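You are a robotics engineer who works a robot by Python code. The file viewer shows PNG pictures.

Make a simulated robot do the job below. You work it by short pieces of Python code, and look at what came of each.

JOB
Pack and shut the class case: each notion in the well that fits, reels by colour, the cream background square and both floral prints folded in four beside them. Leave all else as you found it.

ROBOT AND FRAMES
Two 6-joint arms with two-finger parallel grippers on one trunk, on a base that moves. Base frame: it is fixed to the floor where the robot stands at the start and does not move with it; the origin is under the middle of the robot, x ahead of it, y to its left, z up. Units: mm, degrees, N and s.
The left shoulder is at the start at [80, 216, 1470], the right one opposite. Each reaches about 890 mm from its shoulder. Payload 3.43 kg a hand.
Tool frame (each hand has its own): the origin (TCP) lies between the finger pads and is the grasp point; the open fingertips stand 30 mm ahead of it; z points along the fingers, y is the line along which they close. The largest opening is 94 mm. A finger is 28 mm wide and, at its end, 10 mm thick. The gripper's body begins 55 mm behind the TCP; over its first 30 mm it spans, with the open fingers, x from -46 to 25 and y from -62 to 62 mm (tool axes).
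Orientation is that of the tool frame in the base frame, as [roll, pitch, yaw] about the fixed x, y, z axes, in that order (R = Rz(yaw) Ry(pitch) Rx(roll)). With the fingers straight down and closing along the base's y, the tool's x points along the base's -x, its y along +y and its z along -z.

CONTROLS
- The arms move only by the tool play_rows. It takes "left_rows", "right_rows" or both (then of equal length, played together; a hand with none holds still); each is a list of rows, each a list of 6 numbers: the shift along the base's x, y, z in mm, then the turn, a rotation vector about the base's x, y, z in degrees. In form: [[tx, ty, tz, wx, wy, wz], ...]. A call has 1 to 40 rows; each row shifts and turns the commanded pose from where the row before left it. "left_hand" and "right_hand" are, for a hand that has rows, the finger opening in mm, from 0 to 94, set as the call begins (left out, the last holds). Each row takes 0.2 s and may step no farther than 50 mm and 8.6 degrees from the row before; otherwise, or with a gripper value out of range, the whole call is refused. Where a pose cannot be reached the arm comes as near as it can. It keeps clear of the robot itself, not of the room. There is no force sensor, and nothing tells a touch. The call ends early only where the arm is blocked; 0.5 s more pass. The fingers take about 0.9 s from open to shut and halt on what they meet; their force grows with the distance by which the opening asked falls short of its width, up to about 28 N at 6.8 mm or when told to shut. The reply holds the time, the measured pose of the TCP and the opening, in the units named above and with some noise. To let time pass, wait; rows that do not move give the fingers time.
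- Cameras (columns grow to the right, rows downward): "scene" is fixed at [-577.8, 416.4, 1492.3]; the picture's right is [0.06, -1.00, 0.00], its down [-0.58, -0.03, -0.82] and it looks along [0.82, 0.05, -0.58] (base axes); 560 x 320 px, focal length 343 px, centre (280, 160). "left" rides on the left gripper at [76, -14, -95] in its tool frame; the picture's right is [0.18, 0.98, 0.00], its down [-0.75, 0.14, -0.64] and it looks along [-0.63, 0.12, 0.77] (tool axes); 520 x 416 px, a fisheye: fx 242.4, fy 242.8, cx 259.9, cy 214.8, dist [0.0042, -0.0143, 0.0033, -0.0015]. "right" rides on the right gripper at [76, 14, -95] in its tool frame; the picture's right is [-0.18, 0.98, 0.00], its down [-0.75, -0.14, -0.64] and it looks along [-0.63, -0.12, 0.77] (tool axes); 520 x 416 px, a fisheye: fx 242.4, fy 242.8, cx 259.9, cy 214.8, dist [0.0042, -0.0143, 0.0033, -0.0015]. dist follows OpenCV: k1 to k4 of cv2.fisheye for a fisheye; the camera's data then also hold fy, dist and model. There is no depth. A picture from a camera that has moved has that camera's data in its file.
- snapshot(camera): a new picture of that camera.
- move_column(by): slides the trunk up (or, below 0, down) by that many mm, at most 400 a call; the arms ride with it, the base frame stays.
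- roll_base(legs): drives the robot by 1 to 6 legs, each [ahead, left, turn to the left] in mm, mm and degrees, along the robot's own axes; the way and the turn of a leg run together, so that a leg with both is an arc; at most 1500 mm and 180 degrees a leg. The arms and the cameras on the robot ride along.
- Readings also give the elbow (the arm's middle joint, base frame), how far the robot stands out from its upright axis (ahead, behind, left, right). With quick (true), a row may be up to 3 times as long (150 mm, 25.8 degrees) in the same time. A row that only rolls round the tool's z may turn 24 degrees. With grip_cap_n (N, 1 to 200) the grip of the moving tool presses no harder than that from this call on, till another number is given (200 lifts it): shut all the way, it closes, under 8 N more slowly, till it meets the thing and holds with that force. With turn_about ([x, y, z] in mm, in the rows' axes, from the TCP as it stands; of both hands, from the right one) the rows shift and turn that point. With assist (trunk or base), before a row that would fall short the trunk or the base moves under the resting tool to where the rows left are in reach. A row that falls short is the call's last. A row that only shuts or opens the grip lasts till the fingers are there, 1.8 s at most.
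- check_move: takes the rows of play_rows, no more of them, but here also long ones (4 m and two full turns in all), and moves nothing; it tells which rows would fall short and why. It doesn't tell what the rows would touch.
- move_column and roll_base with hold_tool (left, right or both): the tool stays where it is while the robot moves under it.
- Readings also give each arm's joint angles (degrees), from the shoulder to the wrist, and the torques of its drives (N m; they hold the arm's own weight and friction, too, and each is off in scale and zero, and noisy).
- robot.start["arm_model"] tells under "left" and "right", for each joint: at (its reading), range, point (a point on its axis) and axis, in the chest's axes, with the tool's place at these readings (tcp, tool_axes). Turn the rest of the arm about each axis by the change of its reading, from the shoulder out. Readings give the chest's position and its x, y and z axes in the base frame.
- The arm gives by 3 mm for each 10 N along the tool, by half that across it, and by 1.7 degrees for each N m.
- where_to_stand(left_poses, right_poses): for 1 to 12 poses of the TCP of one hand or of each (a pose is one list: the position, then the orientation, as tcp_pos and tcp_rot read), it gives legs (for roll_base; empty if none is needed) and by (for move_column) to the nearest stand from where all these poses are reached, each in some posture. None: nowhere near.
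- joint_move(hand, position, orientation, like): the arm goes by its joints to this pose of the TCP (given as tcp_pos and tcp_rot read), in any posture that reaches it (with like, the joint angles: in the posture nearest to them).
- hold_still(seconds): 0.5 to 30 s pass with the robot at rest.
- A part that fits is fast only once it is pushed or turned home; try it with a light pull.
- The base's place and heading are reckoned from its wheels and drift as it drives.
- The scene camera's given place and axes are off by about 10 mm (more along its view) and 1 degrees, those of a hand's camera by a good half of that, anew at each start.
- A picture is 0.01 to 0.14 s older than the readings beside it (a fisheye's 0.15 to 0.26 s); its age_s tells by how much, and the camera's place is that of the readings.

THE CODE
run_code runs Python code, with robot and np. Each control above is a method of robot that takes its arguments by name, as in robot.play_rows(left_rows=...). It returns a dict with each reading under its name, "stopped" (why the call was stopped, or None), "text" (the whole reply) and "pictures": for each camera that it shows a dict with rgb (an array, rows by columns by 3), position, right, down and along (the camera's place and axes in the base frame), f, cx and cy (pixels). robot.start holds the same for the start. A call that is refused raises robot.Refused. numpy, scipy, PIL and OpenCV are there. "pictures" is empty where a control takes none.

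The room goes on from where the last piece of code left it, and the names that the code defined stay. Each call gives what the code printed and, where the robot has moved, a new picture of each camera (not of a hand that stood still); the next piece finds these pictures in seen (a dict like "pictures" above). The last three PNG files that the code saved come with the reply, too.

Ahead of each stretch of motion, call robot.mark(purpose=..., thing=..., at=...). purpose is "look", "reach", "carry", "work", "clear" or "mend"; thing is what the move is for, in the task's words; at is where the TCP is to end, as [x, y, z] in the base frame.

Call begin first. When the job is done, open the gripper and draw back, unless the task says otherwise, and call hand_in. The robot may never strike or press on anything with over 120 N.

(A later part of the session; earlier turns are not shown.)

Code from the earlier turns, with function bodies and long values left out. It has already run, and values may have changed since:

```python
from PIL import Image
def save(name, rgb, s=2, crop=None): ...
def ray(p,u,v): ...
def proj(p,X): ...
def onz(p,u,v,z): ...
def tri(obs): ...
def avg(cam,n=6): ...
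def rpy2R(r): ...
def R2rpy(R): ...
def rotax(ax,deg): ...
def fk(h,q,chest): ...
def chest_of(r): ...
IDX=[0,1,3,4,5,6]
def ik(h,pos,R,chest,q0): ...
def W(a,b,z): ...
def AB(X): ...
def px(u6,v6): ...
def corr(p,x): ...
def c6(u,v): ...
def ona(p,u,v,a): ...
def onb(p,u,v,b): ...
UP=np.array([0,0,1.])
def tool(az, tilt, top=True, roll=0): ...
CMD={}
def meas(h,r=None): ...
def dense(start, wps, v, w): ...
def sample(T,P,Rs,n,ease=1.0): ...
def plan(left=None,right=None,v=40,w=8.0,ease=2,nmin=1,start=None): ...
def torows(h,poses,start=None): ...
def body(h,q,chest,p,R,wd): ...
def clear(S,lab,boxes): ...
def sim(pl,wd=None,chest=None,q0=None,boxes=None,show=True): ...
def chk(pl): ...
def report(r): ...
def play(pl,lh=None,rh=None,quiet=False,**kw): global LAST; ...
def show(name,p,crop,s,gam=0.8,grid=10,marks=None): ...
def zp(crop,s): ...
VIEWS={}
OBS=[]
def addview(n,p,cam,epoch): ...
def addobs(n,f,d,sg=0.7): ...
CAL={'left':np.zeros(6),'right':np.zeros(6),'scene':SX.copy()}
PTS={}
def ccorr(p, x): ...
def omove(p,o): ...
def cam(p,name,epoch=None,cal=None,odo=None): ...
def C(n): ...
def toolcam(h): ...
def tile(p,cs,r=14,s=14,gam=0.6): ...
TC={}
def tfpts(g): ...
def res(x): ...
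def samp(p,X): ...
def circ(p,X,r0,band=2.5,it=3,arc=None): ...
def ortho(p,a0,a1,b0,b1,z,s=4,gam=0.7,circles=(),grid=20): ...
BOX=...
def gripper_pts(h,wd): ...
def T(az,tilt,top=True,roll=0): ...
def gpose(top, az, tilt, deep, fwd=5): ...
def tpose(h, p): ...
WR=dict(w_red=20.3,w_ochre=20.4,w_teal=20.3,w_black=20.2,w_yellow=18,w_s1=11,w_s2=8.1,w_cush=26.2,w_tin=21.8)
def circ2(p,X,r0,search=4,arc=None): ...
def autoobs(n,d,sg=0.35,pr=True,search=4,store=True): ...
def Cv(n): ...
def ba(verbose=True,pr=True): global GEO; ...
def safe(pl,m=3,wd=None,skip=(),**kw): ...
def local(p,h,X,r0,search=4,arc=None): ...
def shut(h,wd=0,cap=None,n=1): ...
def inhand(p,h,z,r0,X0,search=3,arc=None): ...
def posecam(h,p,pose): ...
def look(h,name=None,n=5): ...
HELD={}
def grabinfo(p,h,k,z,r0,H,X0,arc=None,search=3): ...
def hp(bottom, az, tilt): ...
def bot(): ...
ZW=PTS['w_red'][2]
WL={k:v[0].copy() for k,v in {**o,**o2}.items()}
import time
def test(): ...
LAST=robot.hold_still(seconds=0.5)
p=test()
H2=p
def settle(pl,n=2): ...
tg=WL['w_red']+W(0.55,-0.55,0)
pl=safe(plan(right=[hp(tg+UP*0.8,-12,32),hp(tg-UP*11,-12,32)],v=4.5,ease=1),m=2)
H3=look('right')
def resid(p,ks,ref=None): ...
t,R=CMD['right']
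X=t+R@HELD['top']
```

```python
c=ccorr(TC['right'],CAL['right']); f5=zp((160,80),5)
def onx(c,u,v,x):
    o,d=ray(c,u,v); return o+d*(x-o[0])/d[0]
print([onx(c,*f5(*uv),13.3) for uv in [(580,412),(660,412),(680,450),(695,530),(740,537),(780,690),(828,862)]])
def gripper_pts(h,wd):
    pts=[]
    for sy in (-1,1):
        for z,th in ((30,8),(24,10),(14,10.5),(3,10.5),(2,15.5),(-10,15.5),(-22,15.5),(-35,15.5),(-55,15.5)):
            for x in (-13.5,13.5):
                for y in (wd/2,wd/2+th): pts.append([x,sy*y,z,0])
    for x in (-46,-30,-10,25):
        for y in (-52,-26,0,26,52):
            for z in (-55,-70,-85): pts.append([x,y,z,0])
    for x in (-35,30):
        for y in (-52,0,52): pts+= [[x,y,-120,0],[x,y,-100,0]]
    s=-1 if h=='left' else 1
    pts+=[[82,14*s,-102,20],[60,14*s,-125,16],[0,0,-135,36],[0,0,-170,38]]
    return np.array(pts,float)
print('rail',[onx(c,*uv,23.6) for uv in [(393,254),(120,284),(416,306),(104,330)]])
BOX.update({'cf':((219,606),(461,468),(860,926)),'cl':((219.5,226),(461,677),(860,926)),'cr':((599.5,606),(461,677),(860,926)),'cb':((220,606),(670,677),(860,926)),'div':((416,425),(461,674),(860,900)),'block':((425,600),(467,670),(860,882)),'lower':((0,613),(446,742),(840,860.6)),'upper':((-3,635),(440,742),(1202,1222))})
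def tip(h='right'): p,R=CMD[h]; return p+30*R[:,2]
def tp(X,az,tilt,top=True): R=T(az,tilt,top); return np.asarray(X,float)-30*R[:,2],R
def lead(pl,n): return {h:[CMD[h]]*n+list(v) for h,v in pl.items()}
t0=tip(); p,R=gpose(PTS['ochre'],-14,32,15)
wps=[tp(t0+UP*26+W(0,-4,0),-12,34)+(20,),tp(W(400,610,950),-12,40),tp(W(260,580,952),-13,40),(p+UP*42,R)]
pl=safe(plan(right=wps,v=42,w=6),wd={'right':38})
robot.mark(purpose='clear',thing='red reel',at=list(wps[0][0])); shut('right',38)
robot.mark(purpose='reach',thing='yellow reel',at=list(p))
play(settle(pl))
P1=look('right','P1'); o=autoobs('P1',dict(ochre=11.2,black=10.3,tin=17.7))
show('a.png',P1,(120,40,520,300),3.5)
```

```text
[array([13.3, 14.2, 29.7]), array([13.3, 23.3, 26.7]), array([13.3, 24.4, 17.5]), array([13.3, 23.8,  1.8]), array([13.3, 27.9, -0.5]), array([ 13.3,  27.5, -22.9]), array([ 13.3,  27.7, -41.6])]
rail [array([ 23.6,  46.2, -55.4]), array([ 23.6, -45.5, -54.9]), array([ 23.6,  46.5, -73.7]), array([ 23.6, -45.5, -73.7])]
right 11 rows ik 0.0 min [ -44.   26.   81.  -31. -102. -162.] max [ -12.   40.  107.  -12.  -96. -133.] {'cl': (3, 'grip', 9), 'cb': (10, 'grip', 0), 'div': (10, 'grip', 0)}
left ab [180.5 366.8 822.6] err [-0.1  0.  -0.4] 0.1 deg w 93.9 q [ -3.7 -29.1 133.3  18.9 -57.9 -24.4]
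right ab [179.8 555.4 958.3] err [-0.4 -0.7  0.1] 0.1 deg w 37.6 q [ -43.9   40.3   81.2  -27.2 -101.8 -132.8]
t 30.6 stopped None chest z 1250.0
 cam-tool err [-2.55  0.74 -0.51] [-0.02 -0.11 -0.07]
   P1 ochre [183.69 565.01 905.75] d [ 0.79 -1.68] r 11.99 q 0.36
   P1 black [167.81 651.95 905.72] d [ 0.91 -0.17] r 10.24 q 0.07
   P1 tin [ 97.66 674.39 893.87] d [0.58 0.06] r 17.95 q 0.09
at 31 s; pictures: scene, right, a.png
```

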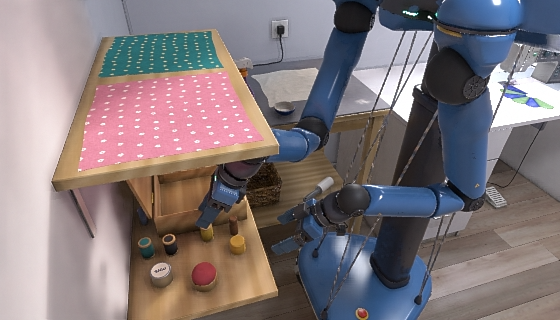

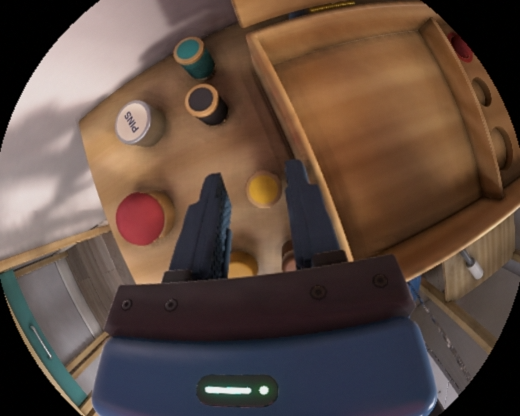

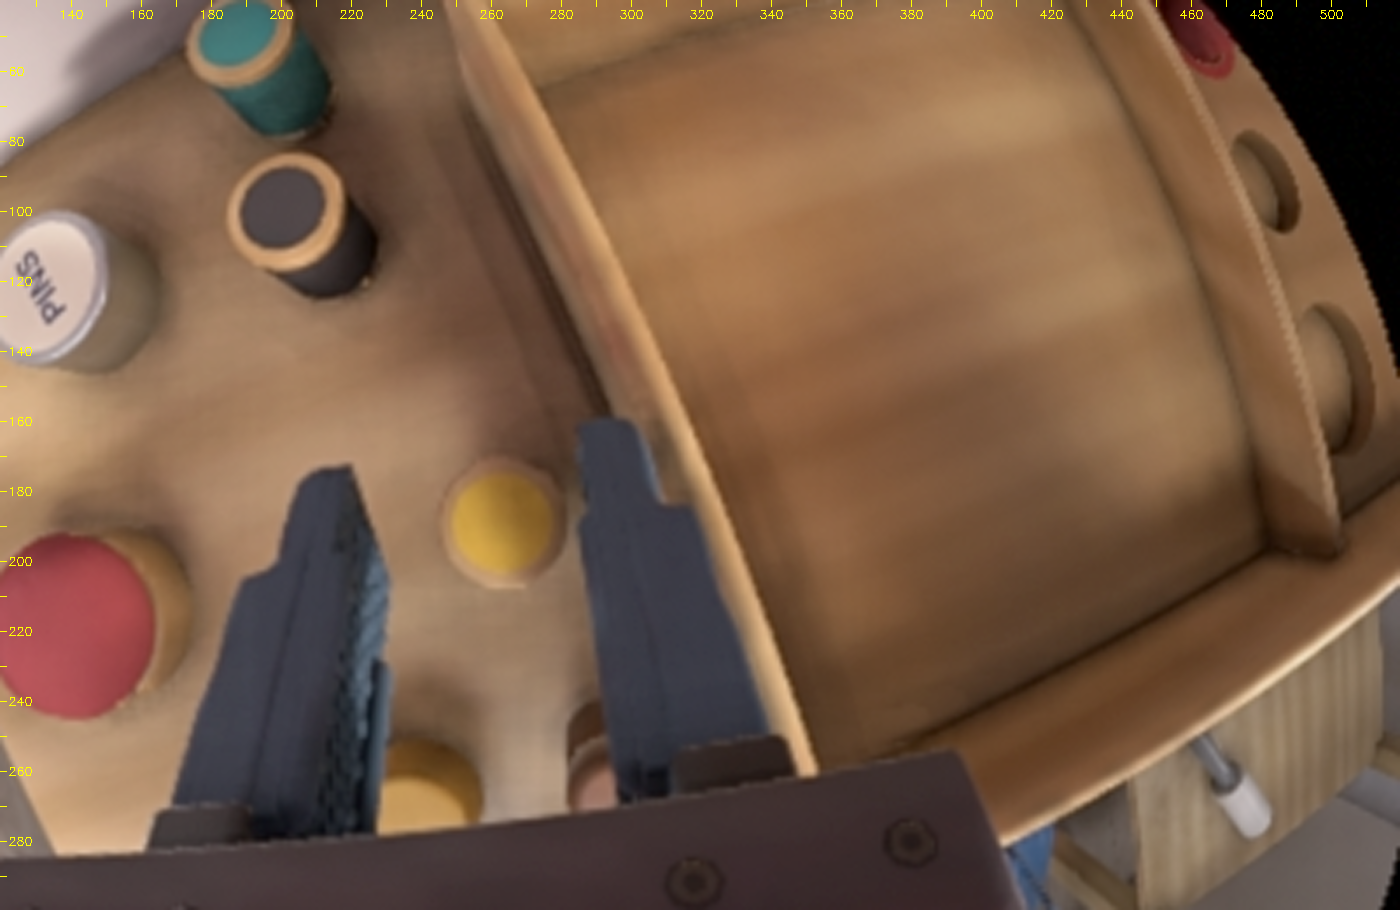

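```python
OBS[:]=[o_ for o_ in OBS if not(o_[1]=='ochre' and o_[0] in('P1','G1','R2'))]
_gp=gripper_pts
def gripper_pts(h,wd):
    G=_gp(h,wd); m=(np.abs(np.abs(G[:,1])-(wd/2+15.5))<1e-6)&(np.abs(G[:,0])==13.5); G[m,1]=np.sign(G[m,1])*(wd/2+14)
    m=(np.abs(G[:,1])==52)&(G[:,2]>-90); G[m,1]=np.sign(G[m,1])*max(48,wd/2+15); return G
Y=onz(C('P1'),*zp((120,40),3.5)(503,521),905.7); Y2,r,q=circ2(C('P1'),Y,10.3,1); print(AB(Y),AB(Y2),r,q)
if q<0.25 and abs(r-10.3)<0.6: Y=Y2
p,R=gpose(Y,-14,32,15)
play(safe(plan(right=[(p,R)],v=16),m=2),quiet=True); r=shut('right',0,15,2); report(r)
G=look('right'); grabinfo(G,'right','ochre',905.7,10.3,45,Y,search=1.5)
show('a.png',G,(200,140,320,250),6,marks=[CMD['right'][0]+CMD['right'][1]@HELD['top']])
assert 25.5<r['right_width']<28.5 and abs(HELD['top'][1])<0.8
def carry(k,az0,az,tl,dz=20,back=42,mid=None):
    b0=bot(); w=AB(WL[k]); s=AB(b0)
    wps=[hp(b0+UP*22,az0,tl+1)+(18,),hp(b0+UP*58+W(0,3,0),az0,tl+10),hp(b0+UP*78+W(28,2,0),az0,46)]+(mid or [hp(W(330,(s[1]+w[1]-back)/2,938),(az0+az)/2,46),hp(W(w[0]-45,w[1]-back,ZW+dz+14),az,tl+5)])+[hp(W(w[0],w[1]-back,ZW+dz),az,tl)]
    robot.mark(purpose='carry',thing=NAME[HELD['k']],at=list(hp(WL[k]-UP*12,az,tl)[0]))
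    play(settle(safe(plan(right=wps,v=42,w=6),m=2)))
NAME=dict(red='red reel',ochre='yellow reel',teal='teal reel',black='black reel',yellow='round yellow notion',brown='brown needle case',blue='blue notion',tin='pin tin',cush='pincushion')
carry('w_ochre',-14,-15,32)
H=look('right','H4'); t,R=CMD['right']; X=t+R@HELD['top']; inhand(H,'right',X[2],10.3,X,1.5)
x=resid(H,('w_ochre','w_teal','w_black')); o=autoobs('H4',{k:WR[k] for k in ('w_ochre','w_teal','w_black')})
```

```text
[184.8 567.1 905.7] [184.4 566.8 905.7] 10.467198856377289 0.13775490992691353
right 5 rows ik 0.0 min [ -44.   37.   79.  -27. -101. -133.] max [ -44.   40.   81.  -27.  -97. -130.] {'cl': (3, 'grip', 3)}
left ab [180.5 366.8 822.6] err [-0.1  0.  -0.4] 0.1 deg w 93.9 q [ -3.7 -29.1 133.3  18.9 -57.9 -24.4]
right ab [181.5 555.8 914.9] err [-0.3 -0.4 -1.2] 0.1 deg w 26.7 q [ -43.8   37.4   78.4  -26.7  -96.6 -130.3]
t 33.5 stopped None chest z 1249.9
 cam-tool err [-1.38 -0.84 -1.62] [-0.14 -0.06  0.15]
 top [184.4  566.83 905.7 ] r 10.43 q 0.19 in tool [ 3.71 -0.04 14.63]
right 13 rows ik 0.0 min [ -47.   23.   79.  -38. -104. -164.] max [  -7.   38.  113.  -12.  -97. -131.] {'cl': (8, 'grip', 0)}
left ab [180.4 366.7 822.6] err [-0.1 -0.1 -0.4] 0.0 deg w 93.9 q [ -3.7 -29.1 133.3  18.9 -57.9 -24.4]
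right ab [512.1 585.  956.7] err [-1.4 -0.9 -0.4] 0.3 deg w 26.7 q [  -6.9   24.   110.8  -11.9 -104.2 -164.4]
t 36.5 stopped None chest z 1250.0
 cam-tool err [-1.32  0.17 -0.38] [ 0.07 -0.18 -0.14]
 top [516.26 596.32 946.69] r 10.56 q 0.24 in tool [ 3.62  0.01 14.58]
 n 3 shift [0.32, -0.34] camera higher by 0.9
   H4 w_ochre [516.63 637.89 881.68] d [3.29 0.43] r 20.67 q 0.08
   H4 w_teal [568.75 637.59 881.66] d [2.9 0.3] r 20.42 q 0.09
   H4 w_black [568.6  583.53 881.68] d [2.98 0.53] r 20.45 q 0.11
at 37 s; pictures: scene, right, a.png
```

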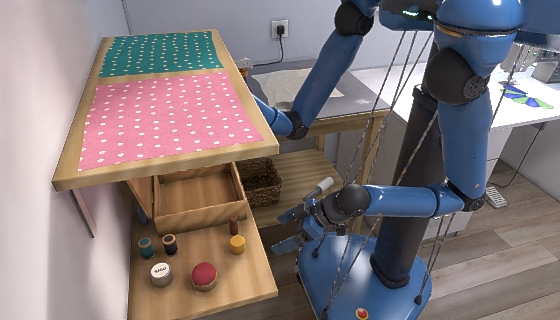

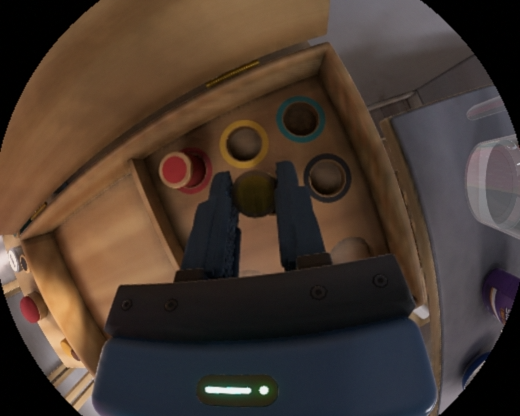

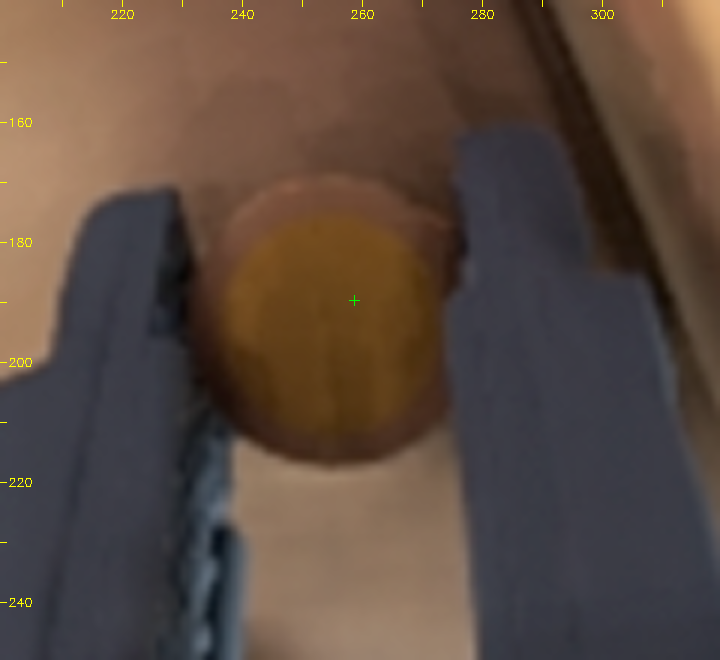

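```python
for k in WL: WL[k]=WL[k]+W(0.35,-0.45,0)
WL['w_ochre']=o['w_ochre'][0]+W(0,0.1,0); WL['w_teal']=o['w_teal'][0]+W(0.2,0.2,0); WL['w_black']=o['w_black'][0]+W(0.2,0,0)
def insert(k,az,tl,depth,refs,r0,dz=None,m=2):
    tg=WL[k].copy(); b=bot(); wps=[]
    if np.linalg.norm((b-tg)[:2])>6: wps.append(hp(tg+UP*(dz or 9),az,tl))
    wps+=[hp(tg+UP*2,az,tl)+(8,),hp(tg-UP*depth,az,tl)+(5,)]
    play(settle(safe(plan(right=wps,v=22,ease=1.5),m=m)),quiet=True)
    H=look('right'); x=resid(H,refs); t,R=CMD['right']; X=t+R@HELD['top']; Y,tt,_=inhand(H,'right',X[2],r0,X,1.5,HELD.get('arc'))
    print(' slip',(tt-HELD['top']).round(2).tolist(),'w',LAST['right_width']); return H,x,tt-HELD['top']
H,x,sl=insert('w_ochre',-15,32,11.5,('w_teal','w_black'),10.3)
for az,tl in ((0,34),(-8,34),(-14,34),(-8,38)):
    p,R=gpose(PTS['teal']+W(0.8,0,0),az,tl,15); ch=chest_of(LAST); q,e=ik('right',p,R,ch,[-20,20,0,80,-20,-80,-150]); S,lab=body('right',q,ch,p,R,38)
    print(az,tl,q[IDX].round(),round(e,1),{k:v for k,v in clear(S,lab,BOX).items() if v[0]<20})
```

```text
right 8 rows ik 0.0 min [  -7.   25.   99.  -11. -103. -164.] max [  -6.   28.  109.  -11.  -96. -163.] {'cb': (11, 'grip', 3), 'block': (11, 'grip', 7)}
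 cam-tool err [-1.74  0.55 -0.71] [ 0.13 -0.29 -0.14]
 n 2 shift [1.03, 0.08] camera higher by 1.4
 top [516.63 637.78 915.18] r 10.59 q 0.31 in tool [ 3.54  0.02 14.52]
 slip [-0.18, 0.06, -0.11] w 26.7
0 34 [ -35.   55.   44.  -20.  -71. -144.] 0.0 {'wall': (18, 'grip'), 'cl': (9, 'grip'), 'cb': (13, 'grip'), 'lid0': (10, 'grip'), 'lid1': (6, 'grip'), 'lid2': (13, 'grip'), 'lid3': (12, 'grip')}
-8 34 [ -36.   59.   36.  -24.  -71. -133.] 0.0 {'wall': (17, 'grip'), 'cl': (13, 'grip'), 'cb': (16, 'grip'), 'lid0': (11, 'grip'), 'lid1': (12, 'grip'), 'lid2': (13, 'grip'), 'lid3': (12, 'grip')}
-14 34 [ -37.   64.   27.  -27.  -69. -125.] 0.0 {'wall': (14, 'grip'), 'cl': (19, 'grip'), 'cb': (19, 'grip'), 'lid0': (15, 'grip'), 'lid1': (17, 'grip'), 'lid2': (13, 'grip'), 'lid3': (13, 'grip')}
-8 38 [ -37.   56.   41.  -27.  -70. -132.] 0.0 {'wall': (17, 'grip'), 'cl': (10, 'grip'), 'cb': (17, 'grip'), 'lid0': (14, 'grip'), 'lid1': (18, 'grip'), 'lid2': (15, 'grip'), 'lid3': (16, 'grip')}
at 39 s; pictures: scene, right
```

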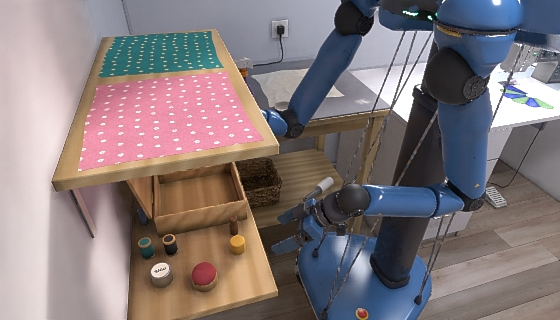

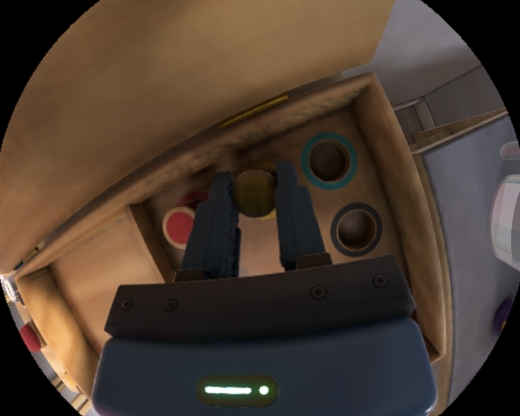

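```python
def goto_pick(k,X,az,tl,deep,wd,via,az_from,tl_from,rel=None,up=42,fwd=5,m=2):
    t0=tip(); p,R=gpose(X,az,tl,deep,fwd)
    first=tp(t0+UP*26+W(0,-3,0),az_from,tl_from+2)+(20,)
    wps=[first]+via+[(p+UP*up,R)]
    pl=safe(plan(right=wps,v=42,w=6),wd={'right':rel or wd},m=m)
    robot.mark(purpose='clear',thing=NAME[HELD['k']],at=list(first[0])); shut('right',rel or wd)
    robot.mark(purpose='reach',thing=NAME[k],at=list(p))
    if rel and rel!=wd:
        n=4; play({'right':pl['right'][:n]},quiet=True); play(settle({'right':pl['right'][n:]}),rh=wd)
    else: play(settle(pl))
goto_pick('teal',PTS['teal']+W(0.8,0,0),-8,34,15,37,[tp(W(450,610,950),-15,40),tp(W(230,630,952),-10,41),tp(W(178,665,942),-8,37)],-15,32,up=34)
P=look('right','P2'); o=autoobs('P2',dict(teal=10.3,tin=17.8))
show('a.png',P,(120,20,520,300),3.5)
```

```text
right 14 rows ik 0.0 min [ -38.   24.   42.  -29.  -98. -164.] max [  -6.   59.  110.  -11.  -76. -136.] {'cl': (12, 'grip', 10), 'cb': (10, 'grip', 0), 'lid0': (13, 'grip', 12), 'lid1': (14, 'grip', 12), 'lid3': (13, 'grip', 13), 'lid4': (13, 'grip', 13)}
left ab [180.4 366.5 822.5] err [-0.2 -0.2 -0.5] 0.3 deg w 93.9 q [ -3.7 -29.1 133.3  18.9 -57.9 -24.5]
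right ab [172.6 691.2 949.9] err [ 0.2 -0.4  0.3] 0.3 deg w 36.7 q [ -36.    58.9   42.2  -23.7  -76.2 -135.8]
t 42.8 stopped None chest z 1250.0
 cam-tool err [-2.1  -0.56 -0.49] [ 0.18 -0.19  0.09]
   P2 teal [173.54 704.56 905.73] d [0.34 1.26] r 10.28 q 0.06
   P2 tin [ 96.97 675.31 893.87] d [-0.11  0.99] r 18.32 q 0.32
at 43 s; pictures: scene, right, a.png
```

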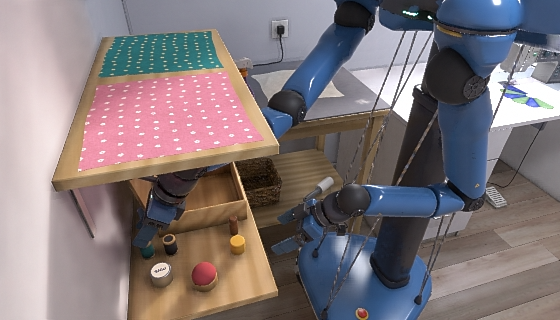

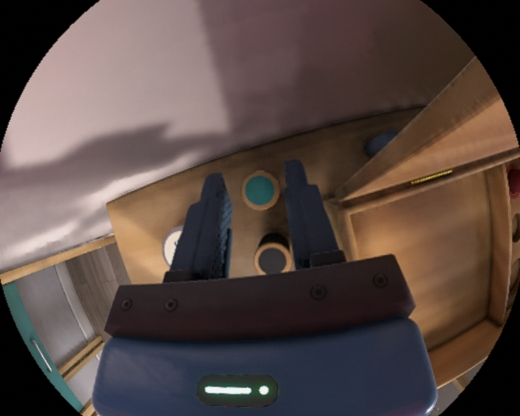

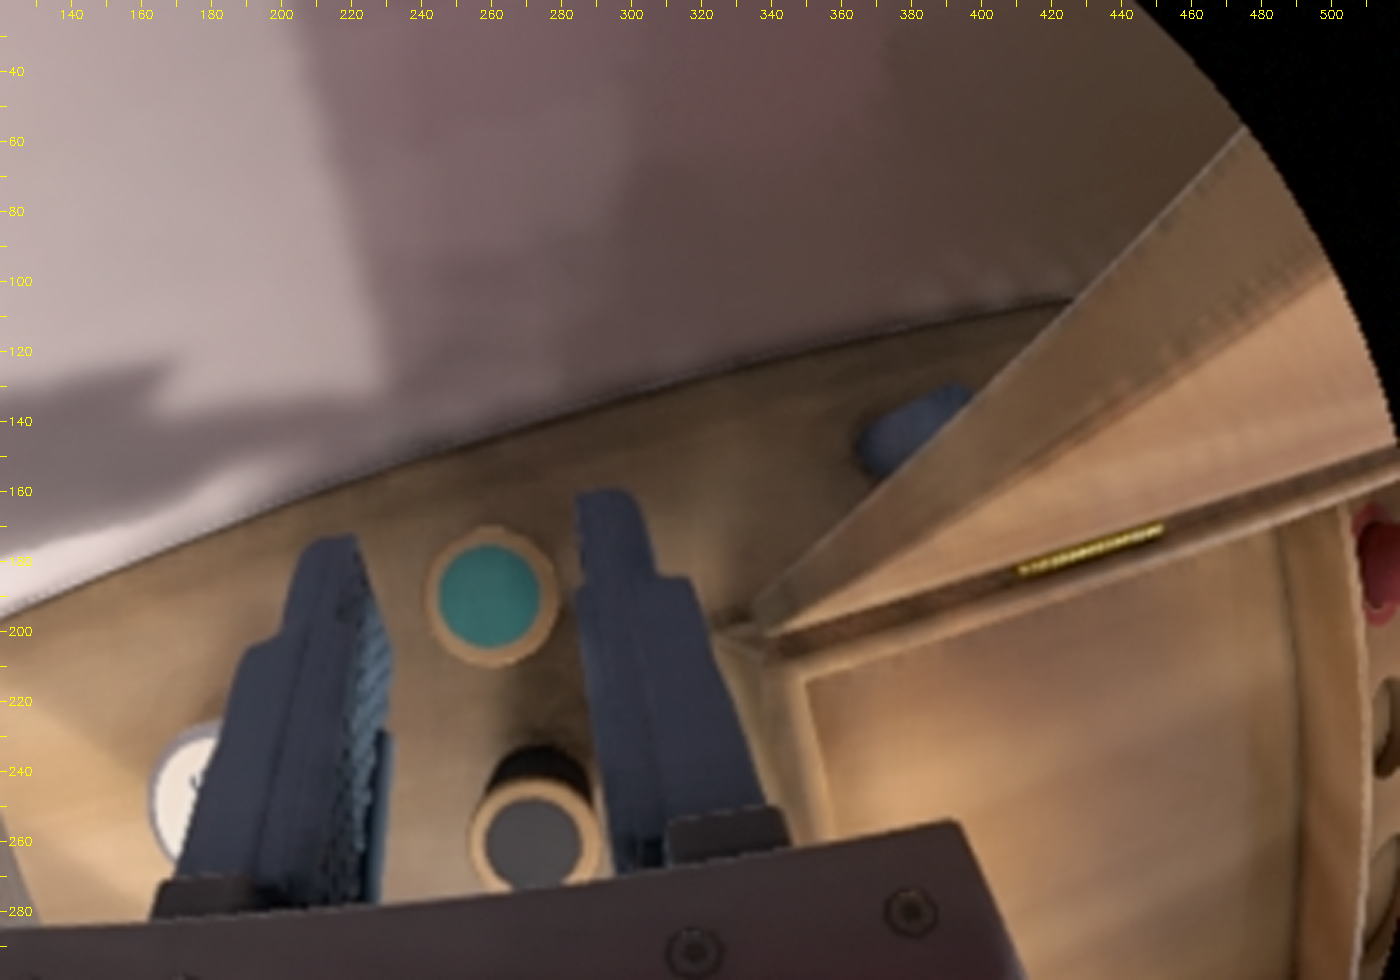

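```python
def pick(k,Y,az,tl,deep,r0,H,wd,fwd=5,cap=15,arc=None,m=2):
    p,R=gpose(Y,az,tl,deep,fwd)
    play(safe(plan(right=[(p,R)],v=16),m=m),quiet=True); r=shut('right',0,cap,2)
    G=look('right'); grabinfo(G,'right',k,Y[2],r0,H,Y,search=1.5,arc=arc); HELD['arc']=arc; print('width',r['right_width'])
    assert abs(r['right_width']-wd)<2 and abs(HELD['top'][1])<0.9
    return G
G=pick('teal',o['teal'][0],-8,34,15,10.3,45,27)
b0=bot(); w=AB(WL['w_teal'])
wps=[hp(b0+UP*22,-8,35)+(18,),hp(b0+UP*56+W(0,-2,0),-8,42),hp(W(182,655,938),-8,46),hp(W(230,625,939),-9,46),hp(W(430,598,938),-17,46),hp(W(w[0]-50,w[1]-42,920),-21,39),hp(W(w[0]-8,w[1]-42,903),-22,34)]
robot.mark(purpose='carry',thing='teal reel',at=list(hp(WL['w_teal']-UP*12,-22,34)[0]))
play(settle(safe(plan(right=wps,v=42,w=6),m=2)))
H=look('right','H5'); t,R=CMD['right']; X=t+R@HELD['top']; inhand(H,'right',X[2],10.3,X,1.5)
with np.printoptions(precision=2): X,r,q=circ2(C('H5'),WL['w_teal'],20.4); print(AB(X),AB(X-WL['w_teal']),r,q)
Image.fromarray(ortho(C('H5'),480,640,520,700,ZW,circles=[(X,r)],s=5)).save('b.png')
```

```text
right 5 rows ik 0.0 min [ -36.   59.   35.  -24.  -76. -136.] max [ -36.   59.   41.  -23.  -70. -133.] {'cl': (14, 'grip', 4), 'lid0': (11, 'grip', 4), 'lid1': (11, 'grip', 2), 'lid2': (13, 'grip', 4), 'lid3': (12, 'grip', 0), 'lid4': (13, 'grip', 0)}
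 cam-tool err [-0.85  0.16 -0.78] [ 0.24 -0.12  0.13]
 top [173.48 704.36 905.73] r 10.34 q 0.12 in tool [ 4.07 -0.03 14.65]
width 26.7
right 16 rows ik 0.0 min [ -41.   22.   36.  -33. -103. -162.] max [  -3.   59.  115.  -14.  -71. -133.] {'lid1': (11, 'grip', 0), 'lid3': (13, 'grip', 0)}
left ab [180.8 366.6 824.2] err [ 0.2 -0.2  1.2] 0.2 deg w 93.9 q [ -3.7 -29.1 133.3  18.9 -57.9 -24.5]
right ab [555.  584.3 957.2] err [-1.7 -0.7 -0.7] 0.2 deg w 26.7 q [  -3.2   22.9  111.7  -14.2 -102.6 -162.1]
t 49.5 stopped None chest z 1250.0
 cam-tool err [-1.57  0.19 -1.15] [ 0.15 -0.21 -0.09]
 top [560.96 595.81 948.  ] r 10.36 q 0.10 in tool [ 4.09 -0.03 14.67]
[570.61 637.79 881.66] [1.67 0.   0.  ] 20.440778900999767 0.08452936424578894
at 49 s; pictures: scene, right, b.png
```

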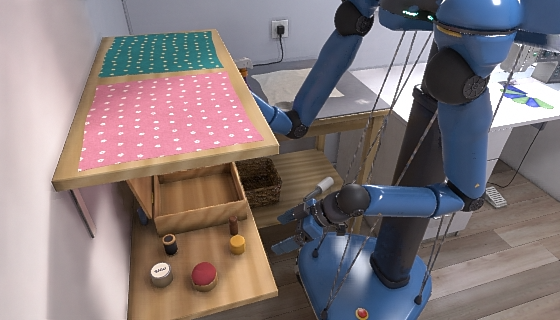

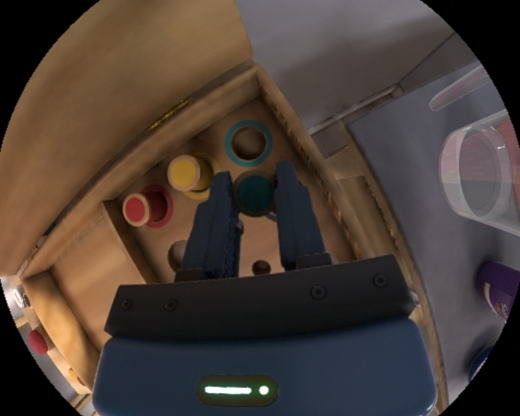

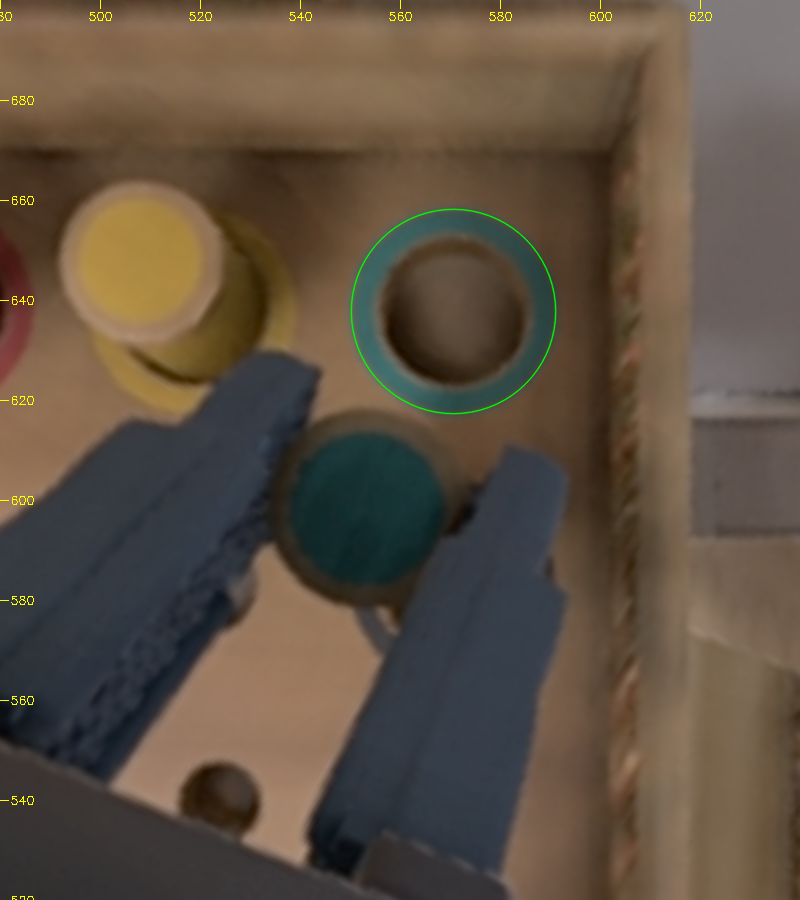

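```python
WL['w_teal']=X+W(0.1,0,0); BOX['cr']=((601.5,608),(461,677),(860,926))
def reftop(name,p,wk,z,r0):
    X0=WL[wk].copy(); X0[2]=z; Y,r,q=circ2(cam(p,'right'),X0,r0,4); WL[name]=Y; WR[name]=r; print(name,AB(Y),round(r,2),round(q,2))
reftop('t_red',H,'w_red',914,10.3); reftop('t_ochre',H,'w_ochre',914,10.3)
def resid(p,ks,ref=None):
    c=cam(p,'right'); o=AB(c['position']); M=[];y=[]
    for k in ks:
        X,r,q=circ2(c,WL[k],WR[k])
        if q<0.3 and abs(r-WR[k])<1:
            A=AB(WL[k]); d=AB(X-WL[k]); s=-(A[:2]-o[:2])/(o[2]-A[2]); M+=[[1,0,s[0]],[0,1,s[1]]]; y+=list(d[:2])
    if len(y)<4: print(' few refs',y); return None
    x=np.linalg.lstsq(np.array(M),np.array(y),rcond=None)[0]; print(' n',len(y)//2,'shift',x[:2].round(2).tolist(),'camera higher by %.1f'%x[2]); return x
H,x,sl=insert('w_teal',-22,34,11.5,('t_red','t_ochre','w_yellow'),10.3)
```

```text
t_red [465.9 638.4 914. ] 10.24 0.09
t_ochre [517.2 640.1 914. ] 11.44 0.18
right 8 rows ik 0.0 min [  -3.   24.  100.  -14. -102. -162.] max [  -2.   27.  110.  -13.  -94. -161.] {'cr': (4, 'grip', 3), 'cb': (9, 'grip', 3), 'block': (11, 'grip', 7)}
 cam-tool err [-0.98 -0.89 -0.19] [ 0.15 -0.13 -0.03]
Traceback (most recent call last):
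  File "code33", line 14, in <module>
    H,x,sl=insert('w_teal',-22,34,11.5,('t_red','t_ochre','w_yellow'),10.3)
           ~~~~~~^^^^^^^^^^^^^^^^^^^^^^^^^^^^^^^^^^^^^^^^^^^^^^^^^^^^^^^^^^
  File "code30", line 9, in insert
    H=look('right'); x=resid(H,refs); t,R=CMD['right']; X=t+R@HELD['top']; Y,tt,_=inhand(H,'right',X[2],r0,X,1.5,HELD.get('arc'))
                       ~~~~~^^^^^^^^
  File "code33", line 9, in resid
    X,r,q=circ2(c,WL[k],WR[k])
                  ~~^^^
KeyError: 'w_yellow'
at 52 s; pictures: scene, right
```

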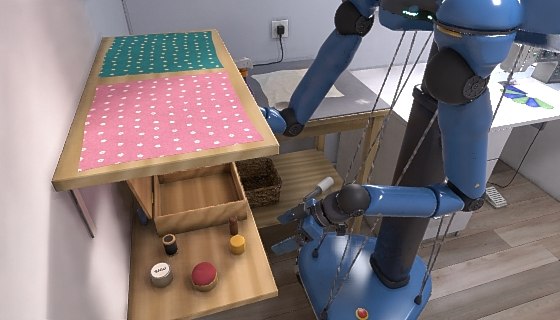

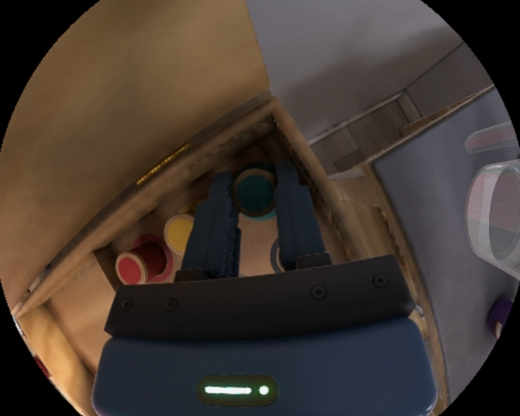

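```python
for k in ('w_yellow','w_cush','w_tin'): WL[k]=PTS[k]+W(3.4,0.5,0)
WL['w_black']=WL['w_black']+W(1.5,0,0)
H=look('right'); resid(H,('t_red',)); t,R=CMD['right']; X=t+R@HELD['top']; Y,tt,_=inhand(H,'right',X[2],10.3,X,1.5); print(tt-HELD['top']); report(LAST)
assert np.abs(tt-HELD['top']).max()<0.6
goto_pick('black',PTS['black']+W(0.6,0.5,0),0,32,15,38,[tp(W(500,610,952),-19,41),tp(W(240,620,952),-4,41)],-22,34,rel=33,up=40,m=1)
P=look('right','P3'); o=autoobs('P3',dict(black=10.3,tin=17.8))
```

```text
cam-tool err [-0.98 -0.89 -0.19] [ 0.15 -0.13 -0.03]
 few refs [np.float64(-1.7531938049159732), np.float64(1.3892130715775217)]
 top [570.75 637.79 915.16] r 10.38 q 0.11 in tool [ 4.08  0.   14.66]
[0. 0. 0.]
left ab [180.8 366.5 824.3] err [ 0.2 -0.3  1.3] 0.2 deg w 93.9 q [ -3.7 -29.1 133.3  18.9 -57.9 -24.5]
right ab [565.6 624.9 923.7] err [-0.8 -2.1 -1.3] 0.2 deg w 26.7 q [  -1.7   25.5  100.3  -13.   -93.8 -161.1]
t 51.5 stopped None chest z 1250.0
right 14 rows ik 0.0 min [ -38.   23.   63.  -25.  -98. -162.] max [  -2.   49.  112.  -13.  -86. -146.] {'cl': (7, 'grip', 11), 'cr': (1, 'grip', 0), 'cb': (8, 'grip', 0)}
left ab [180.8 366.3 824.3] err [ 0.2 -0.4  1.3] 0.2 deg w 93.9 q [ -3.7 -29.1 133.3  18.9 -57.9 -24.5]
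right ab [166.5 639.6 955.4] err [-1.  -2.1 -0.8] 0.4 deg w 38.5 q [ -37.7   49.    64.   -18.9  -86.5 -146. ]
t 57.4 stopped None chest z 1249.8
 cam-tool err [-1.99 -1.49 -1.01] [0.31 0.06 0.01]
   P3 black [168.5  653.78 905.72] d [1.6  1.66] r 10.29 q 0.11
   P3 tin [ 98.54 676.18 893.87] d [1.46 1.85] r 17.96 q 0.08
at 57 s; pictures: scene, right
```

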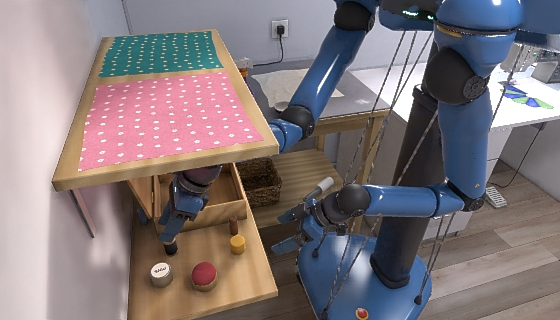

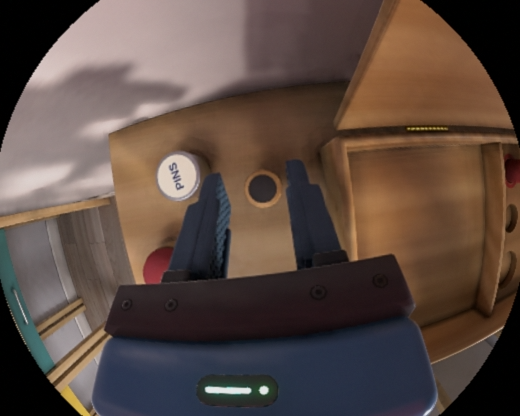

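```python
G=pick('black',o['black'][0],0,32,15,10.3,45,27)
b0=bot(); w=AB(WL['w_black'])
wps=[hp(b0+UP*22,0,33)+(18,),hp(b0+UP*58+W(0,-2,0),0,42),hp(W(195,635,938),-2,46),hp(W(430,560,938),-16,44),hp(W(w[0]-50,w[1]-42,920),-21,37),hp(W(w[0]-8,w[1]-42,903),-22,32)]
robot.mark(purpose='carry',thing='black reel',at=list(hp(WL['w_black']-UP*12,-22,32)[0]))
play(settle(safe(plan(right=wps,v=42,w=6),m=2)))
def hover(name,k,r0,others=()):
    H=look('right',name); t,R=CMD['right']; X=t+R@HELD['top']; inhand(H,'right',X[2],r0,X,1.5,HELD.get('arc')); cs=[]
    for kk in (k,)+tuple(others):
        X,r,q=circ2(C(name),WL[kk],WR[kk]); cs.append((X,r))
        with np.printoptions(precision=2): print(kk,AB(X),AB(X-WL[kk]),'r %.2f q %.2f'%(r,q))
    Image.fromarray(ortho(C(name),410,630,450,700,ZW,circles=cs,s=4)).save('b.png'); return H,cs
H,cs=hover('H6','w_black',10.3,('w_s1',))
for k in ('red','teal'): reftop('t_'+k,H,'w_'+k,914,10.3)
```

```text
right 5 rows ik 0.0 min [ -37.   48.   59.  -19.  -86. -146.] max [ -37.   49.   63.  -19.  -81. -144.] {'cl': (13, 'grip', 4)}
 cam-tool err [-2.62 -0.33 -0.55] [0.11 0.08 0.18]
 top [168.56 653.38 905.72] r 10.22 q 0.07 in tool [ 3.37  0.06 14.42]
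width 26.6
right 15 rows ik 0.0 min [ -40.   17.   60.  -29. -109. -163.] max [  -3.   48.  124.  -13.  -81. -144.] {}
left ab [180.7 366.3 824.3] err [ 0.1 -0.5  1.3] 0.2 deg w 93.9 q [ -3.7 -29.1 133.3  18.9 -57.9 -24.5]
right ab [557.3 531.8 958.4] err [-1. -0. -0.] 0.2 deg w 26.6 q [  -2.8   17.5  121.8  -13.5 -109.  -163.3]
t 63.6 stopped None chest z 1249.8
 cam-tool err [-2.12 -0.26  0.17] [0.19 0.07 0.05]
 top [562.32 541.56 948.  ] r 10.25 q 0.07 in tool [ 3.4   0.07 14.44]
w_black [571.21 581.43 881.68] [ 0.92 -2.09  0.  ] r 20.46 q 0.09
w_s1 [521.28 581.91 881.65] [ 2.91 -1.81  0.  ] r 11.21 q 0.12
t_red [467.5 636.5 914. ] 10.14 0.08
t_teal [572.1 635.2 914. ] 10.12 0.06
at 64 s; pictures: scene, right, b.png
```

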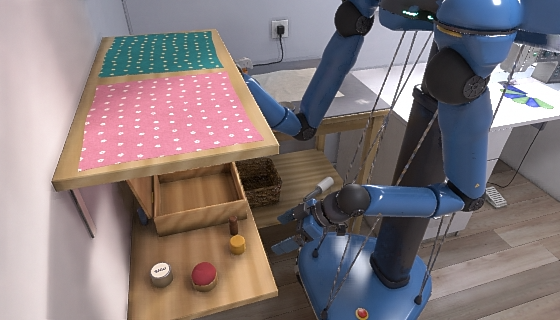

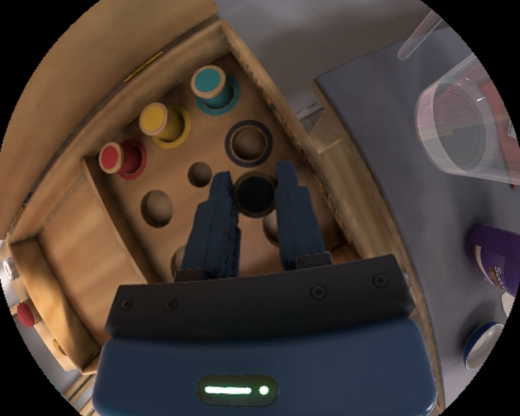

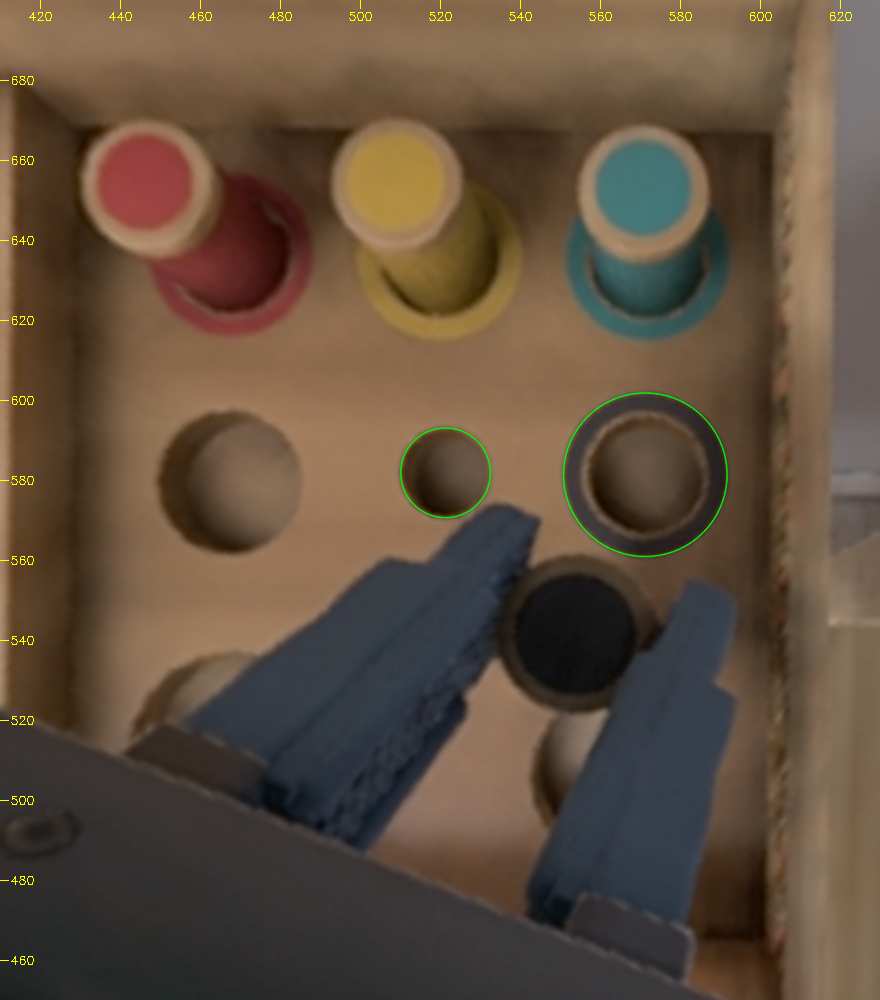

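```python
def rebase(p,ks):
    for k in ks:
        X,r,q=circ2(cam(p,'right'),WL[k],WR[k],5)
        if q<0.3 and abs(r-WR[k])<1: WL[k]=X
        else: print('no fit',k,r,q)
rebase(H,('w_black','w_s1','w_yellow')); reftop('t_ochre',H,'w_ochre',914,10.3)
def insert2(k,az,tl,depth,refs,r0,dz=9,m=2,above=2.5):
    tg=WL[k].copy()
    play(settle(safe(plan(right=[hp(tg+UP*dz,az,tl),hp(tg+UP*above,az,tl)+(8,)],v=22,ease=1.5),m=m)),quiet=True)
    H=look('right',n=3); x=resid(H,refs)
    if x is not None:
        assert np.abs(x[:2]).max()<2.5
        tg=tg+W(x[0],x[1],0)
    play(settle(safe(plan(right=[hp(tg+UP*1.0,az,tl),hp(tg-UP*depth,az,tl)],v=4.5,ease=1),m=m)),quiet=True)
    H=look('right'); x=resid(H,refs); t,R=CMD['right']; X=t+R@HELD['top']; Y,tt,_=inhand(H,'right',X[2],r0,X,1.5,HELD.get('arc'))
    print(' slip',(tt-HELD['top']).round(2).tolist(),'w',LAST['right_width']); return H,x,tt-HELD['top']
H,x,sl=insert2('w_black',-22,32,11.5,('t_red','t_teal','t_ochre','w_yellow'),10.3)
```

```text
t_ochre [518.1 637.  914. ] 11.43 0.19
right 5 rows ik 0.0 min [  -3.   18.  112.  -13. -108. -163.] max [  -1.   21.  120.  -12. -103. -163.] {'cr': (4, 'grip', 3)}
 cam-tool err [-1.19 -0.16 -0.34] [ 0.11 -0.05 -0.04]
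 n 3 shift [0.9, 0.65] camera higher by -0.3
right 5 rows ik 0.0 min [  -1.   20.  111.  -12. -102. -163.] max [  -1.   21.  112.  -12. -100. -162.] {'cr': (3, 'grip', 0), 'block': (11, 'grip', 4)}
 cam-tool err [-1.59  0.55  0.56] [ 0.14 -0.05  0.06]
 n 3 shift [0.98, 0.54] camera higher by 0.7
 top [572.09 582.11 915.18] r 10.25 q 0.07 in tool [ 3.38  0.03 14.43]
 slip [0.02, -0.03, 0.01] w 26.7
at 67 s; pictures: scene, right
```

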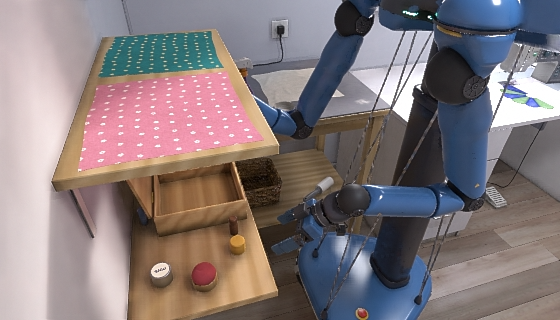

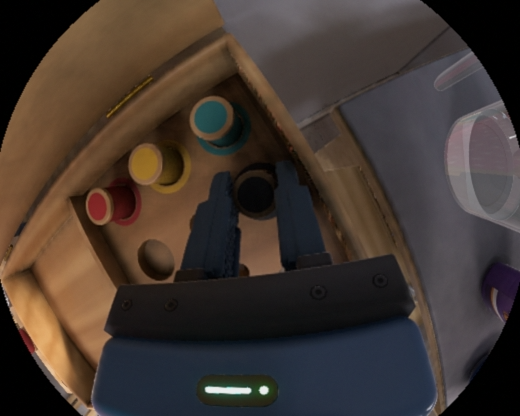

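```python
BOX['cr']=((603,609),(461,677),(860,926))
for k in WL:
    if k not in('w_s2','w_cush','w_tin'): WL[k]=WL[k]+W(0.9,0.5,0)
goto_pick('brown',PTS['brown']+W(2,0,0),-8,32,15,32,[tp(W(500,560,952),-19,38),tp(W(260,515,955),-10,36)],-22,32,rel=32,up=40,m=1)
P=look('right','P4')
for r0 in (8,10): print(circ2(C('P4'),PTS['brown']+W(2,0,0),r0,4))
show('a.png',P,(130,80,370,280),6)
```

```text
right 13 rows ik 0.0 min [ -48.   19.   96.  -29. -109. -163.] max [  -1.   33.  121.  -12. -101. -138.] {'cl': (5, 'grip', 11), 'cr': (2, 'grip', 0)}
left ab [180.8 366.3 824.3] err [ 0.2 -0.4  1.3] 0.2 deg w 93.9 q [ -3.7 -29.1 133.3  18.9 -57.9 -24.5]
right ab [182.1 492.2 960.1] err [-0.8  0.  -0.1] 0.1 deg w 31.6 q [ -48.1   32.4   96.4  -27.4 -107.5 -137.5]
t 70.9 stopped None chest z 1249.8
 cam-tool err [-1.51 -1.23 -1.01] [-0.09 -0.1  -0.1 ]
(array([-37.1, 534.2, 909.8]), np.float64(9.172919697035729), 0.26152723616953466)
(array([-36.1, 534.5, 909.8]), np.float64(10.053264226857278), 0.09571035047644294)
at 71 s; pictures: scene, right, a.png
```

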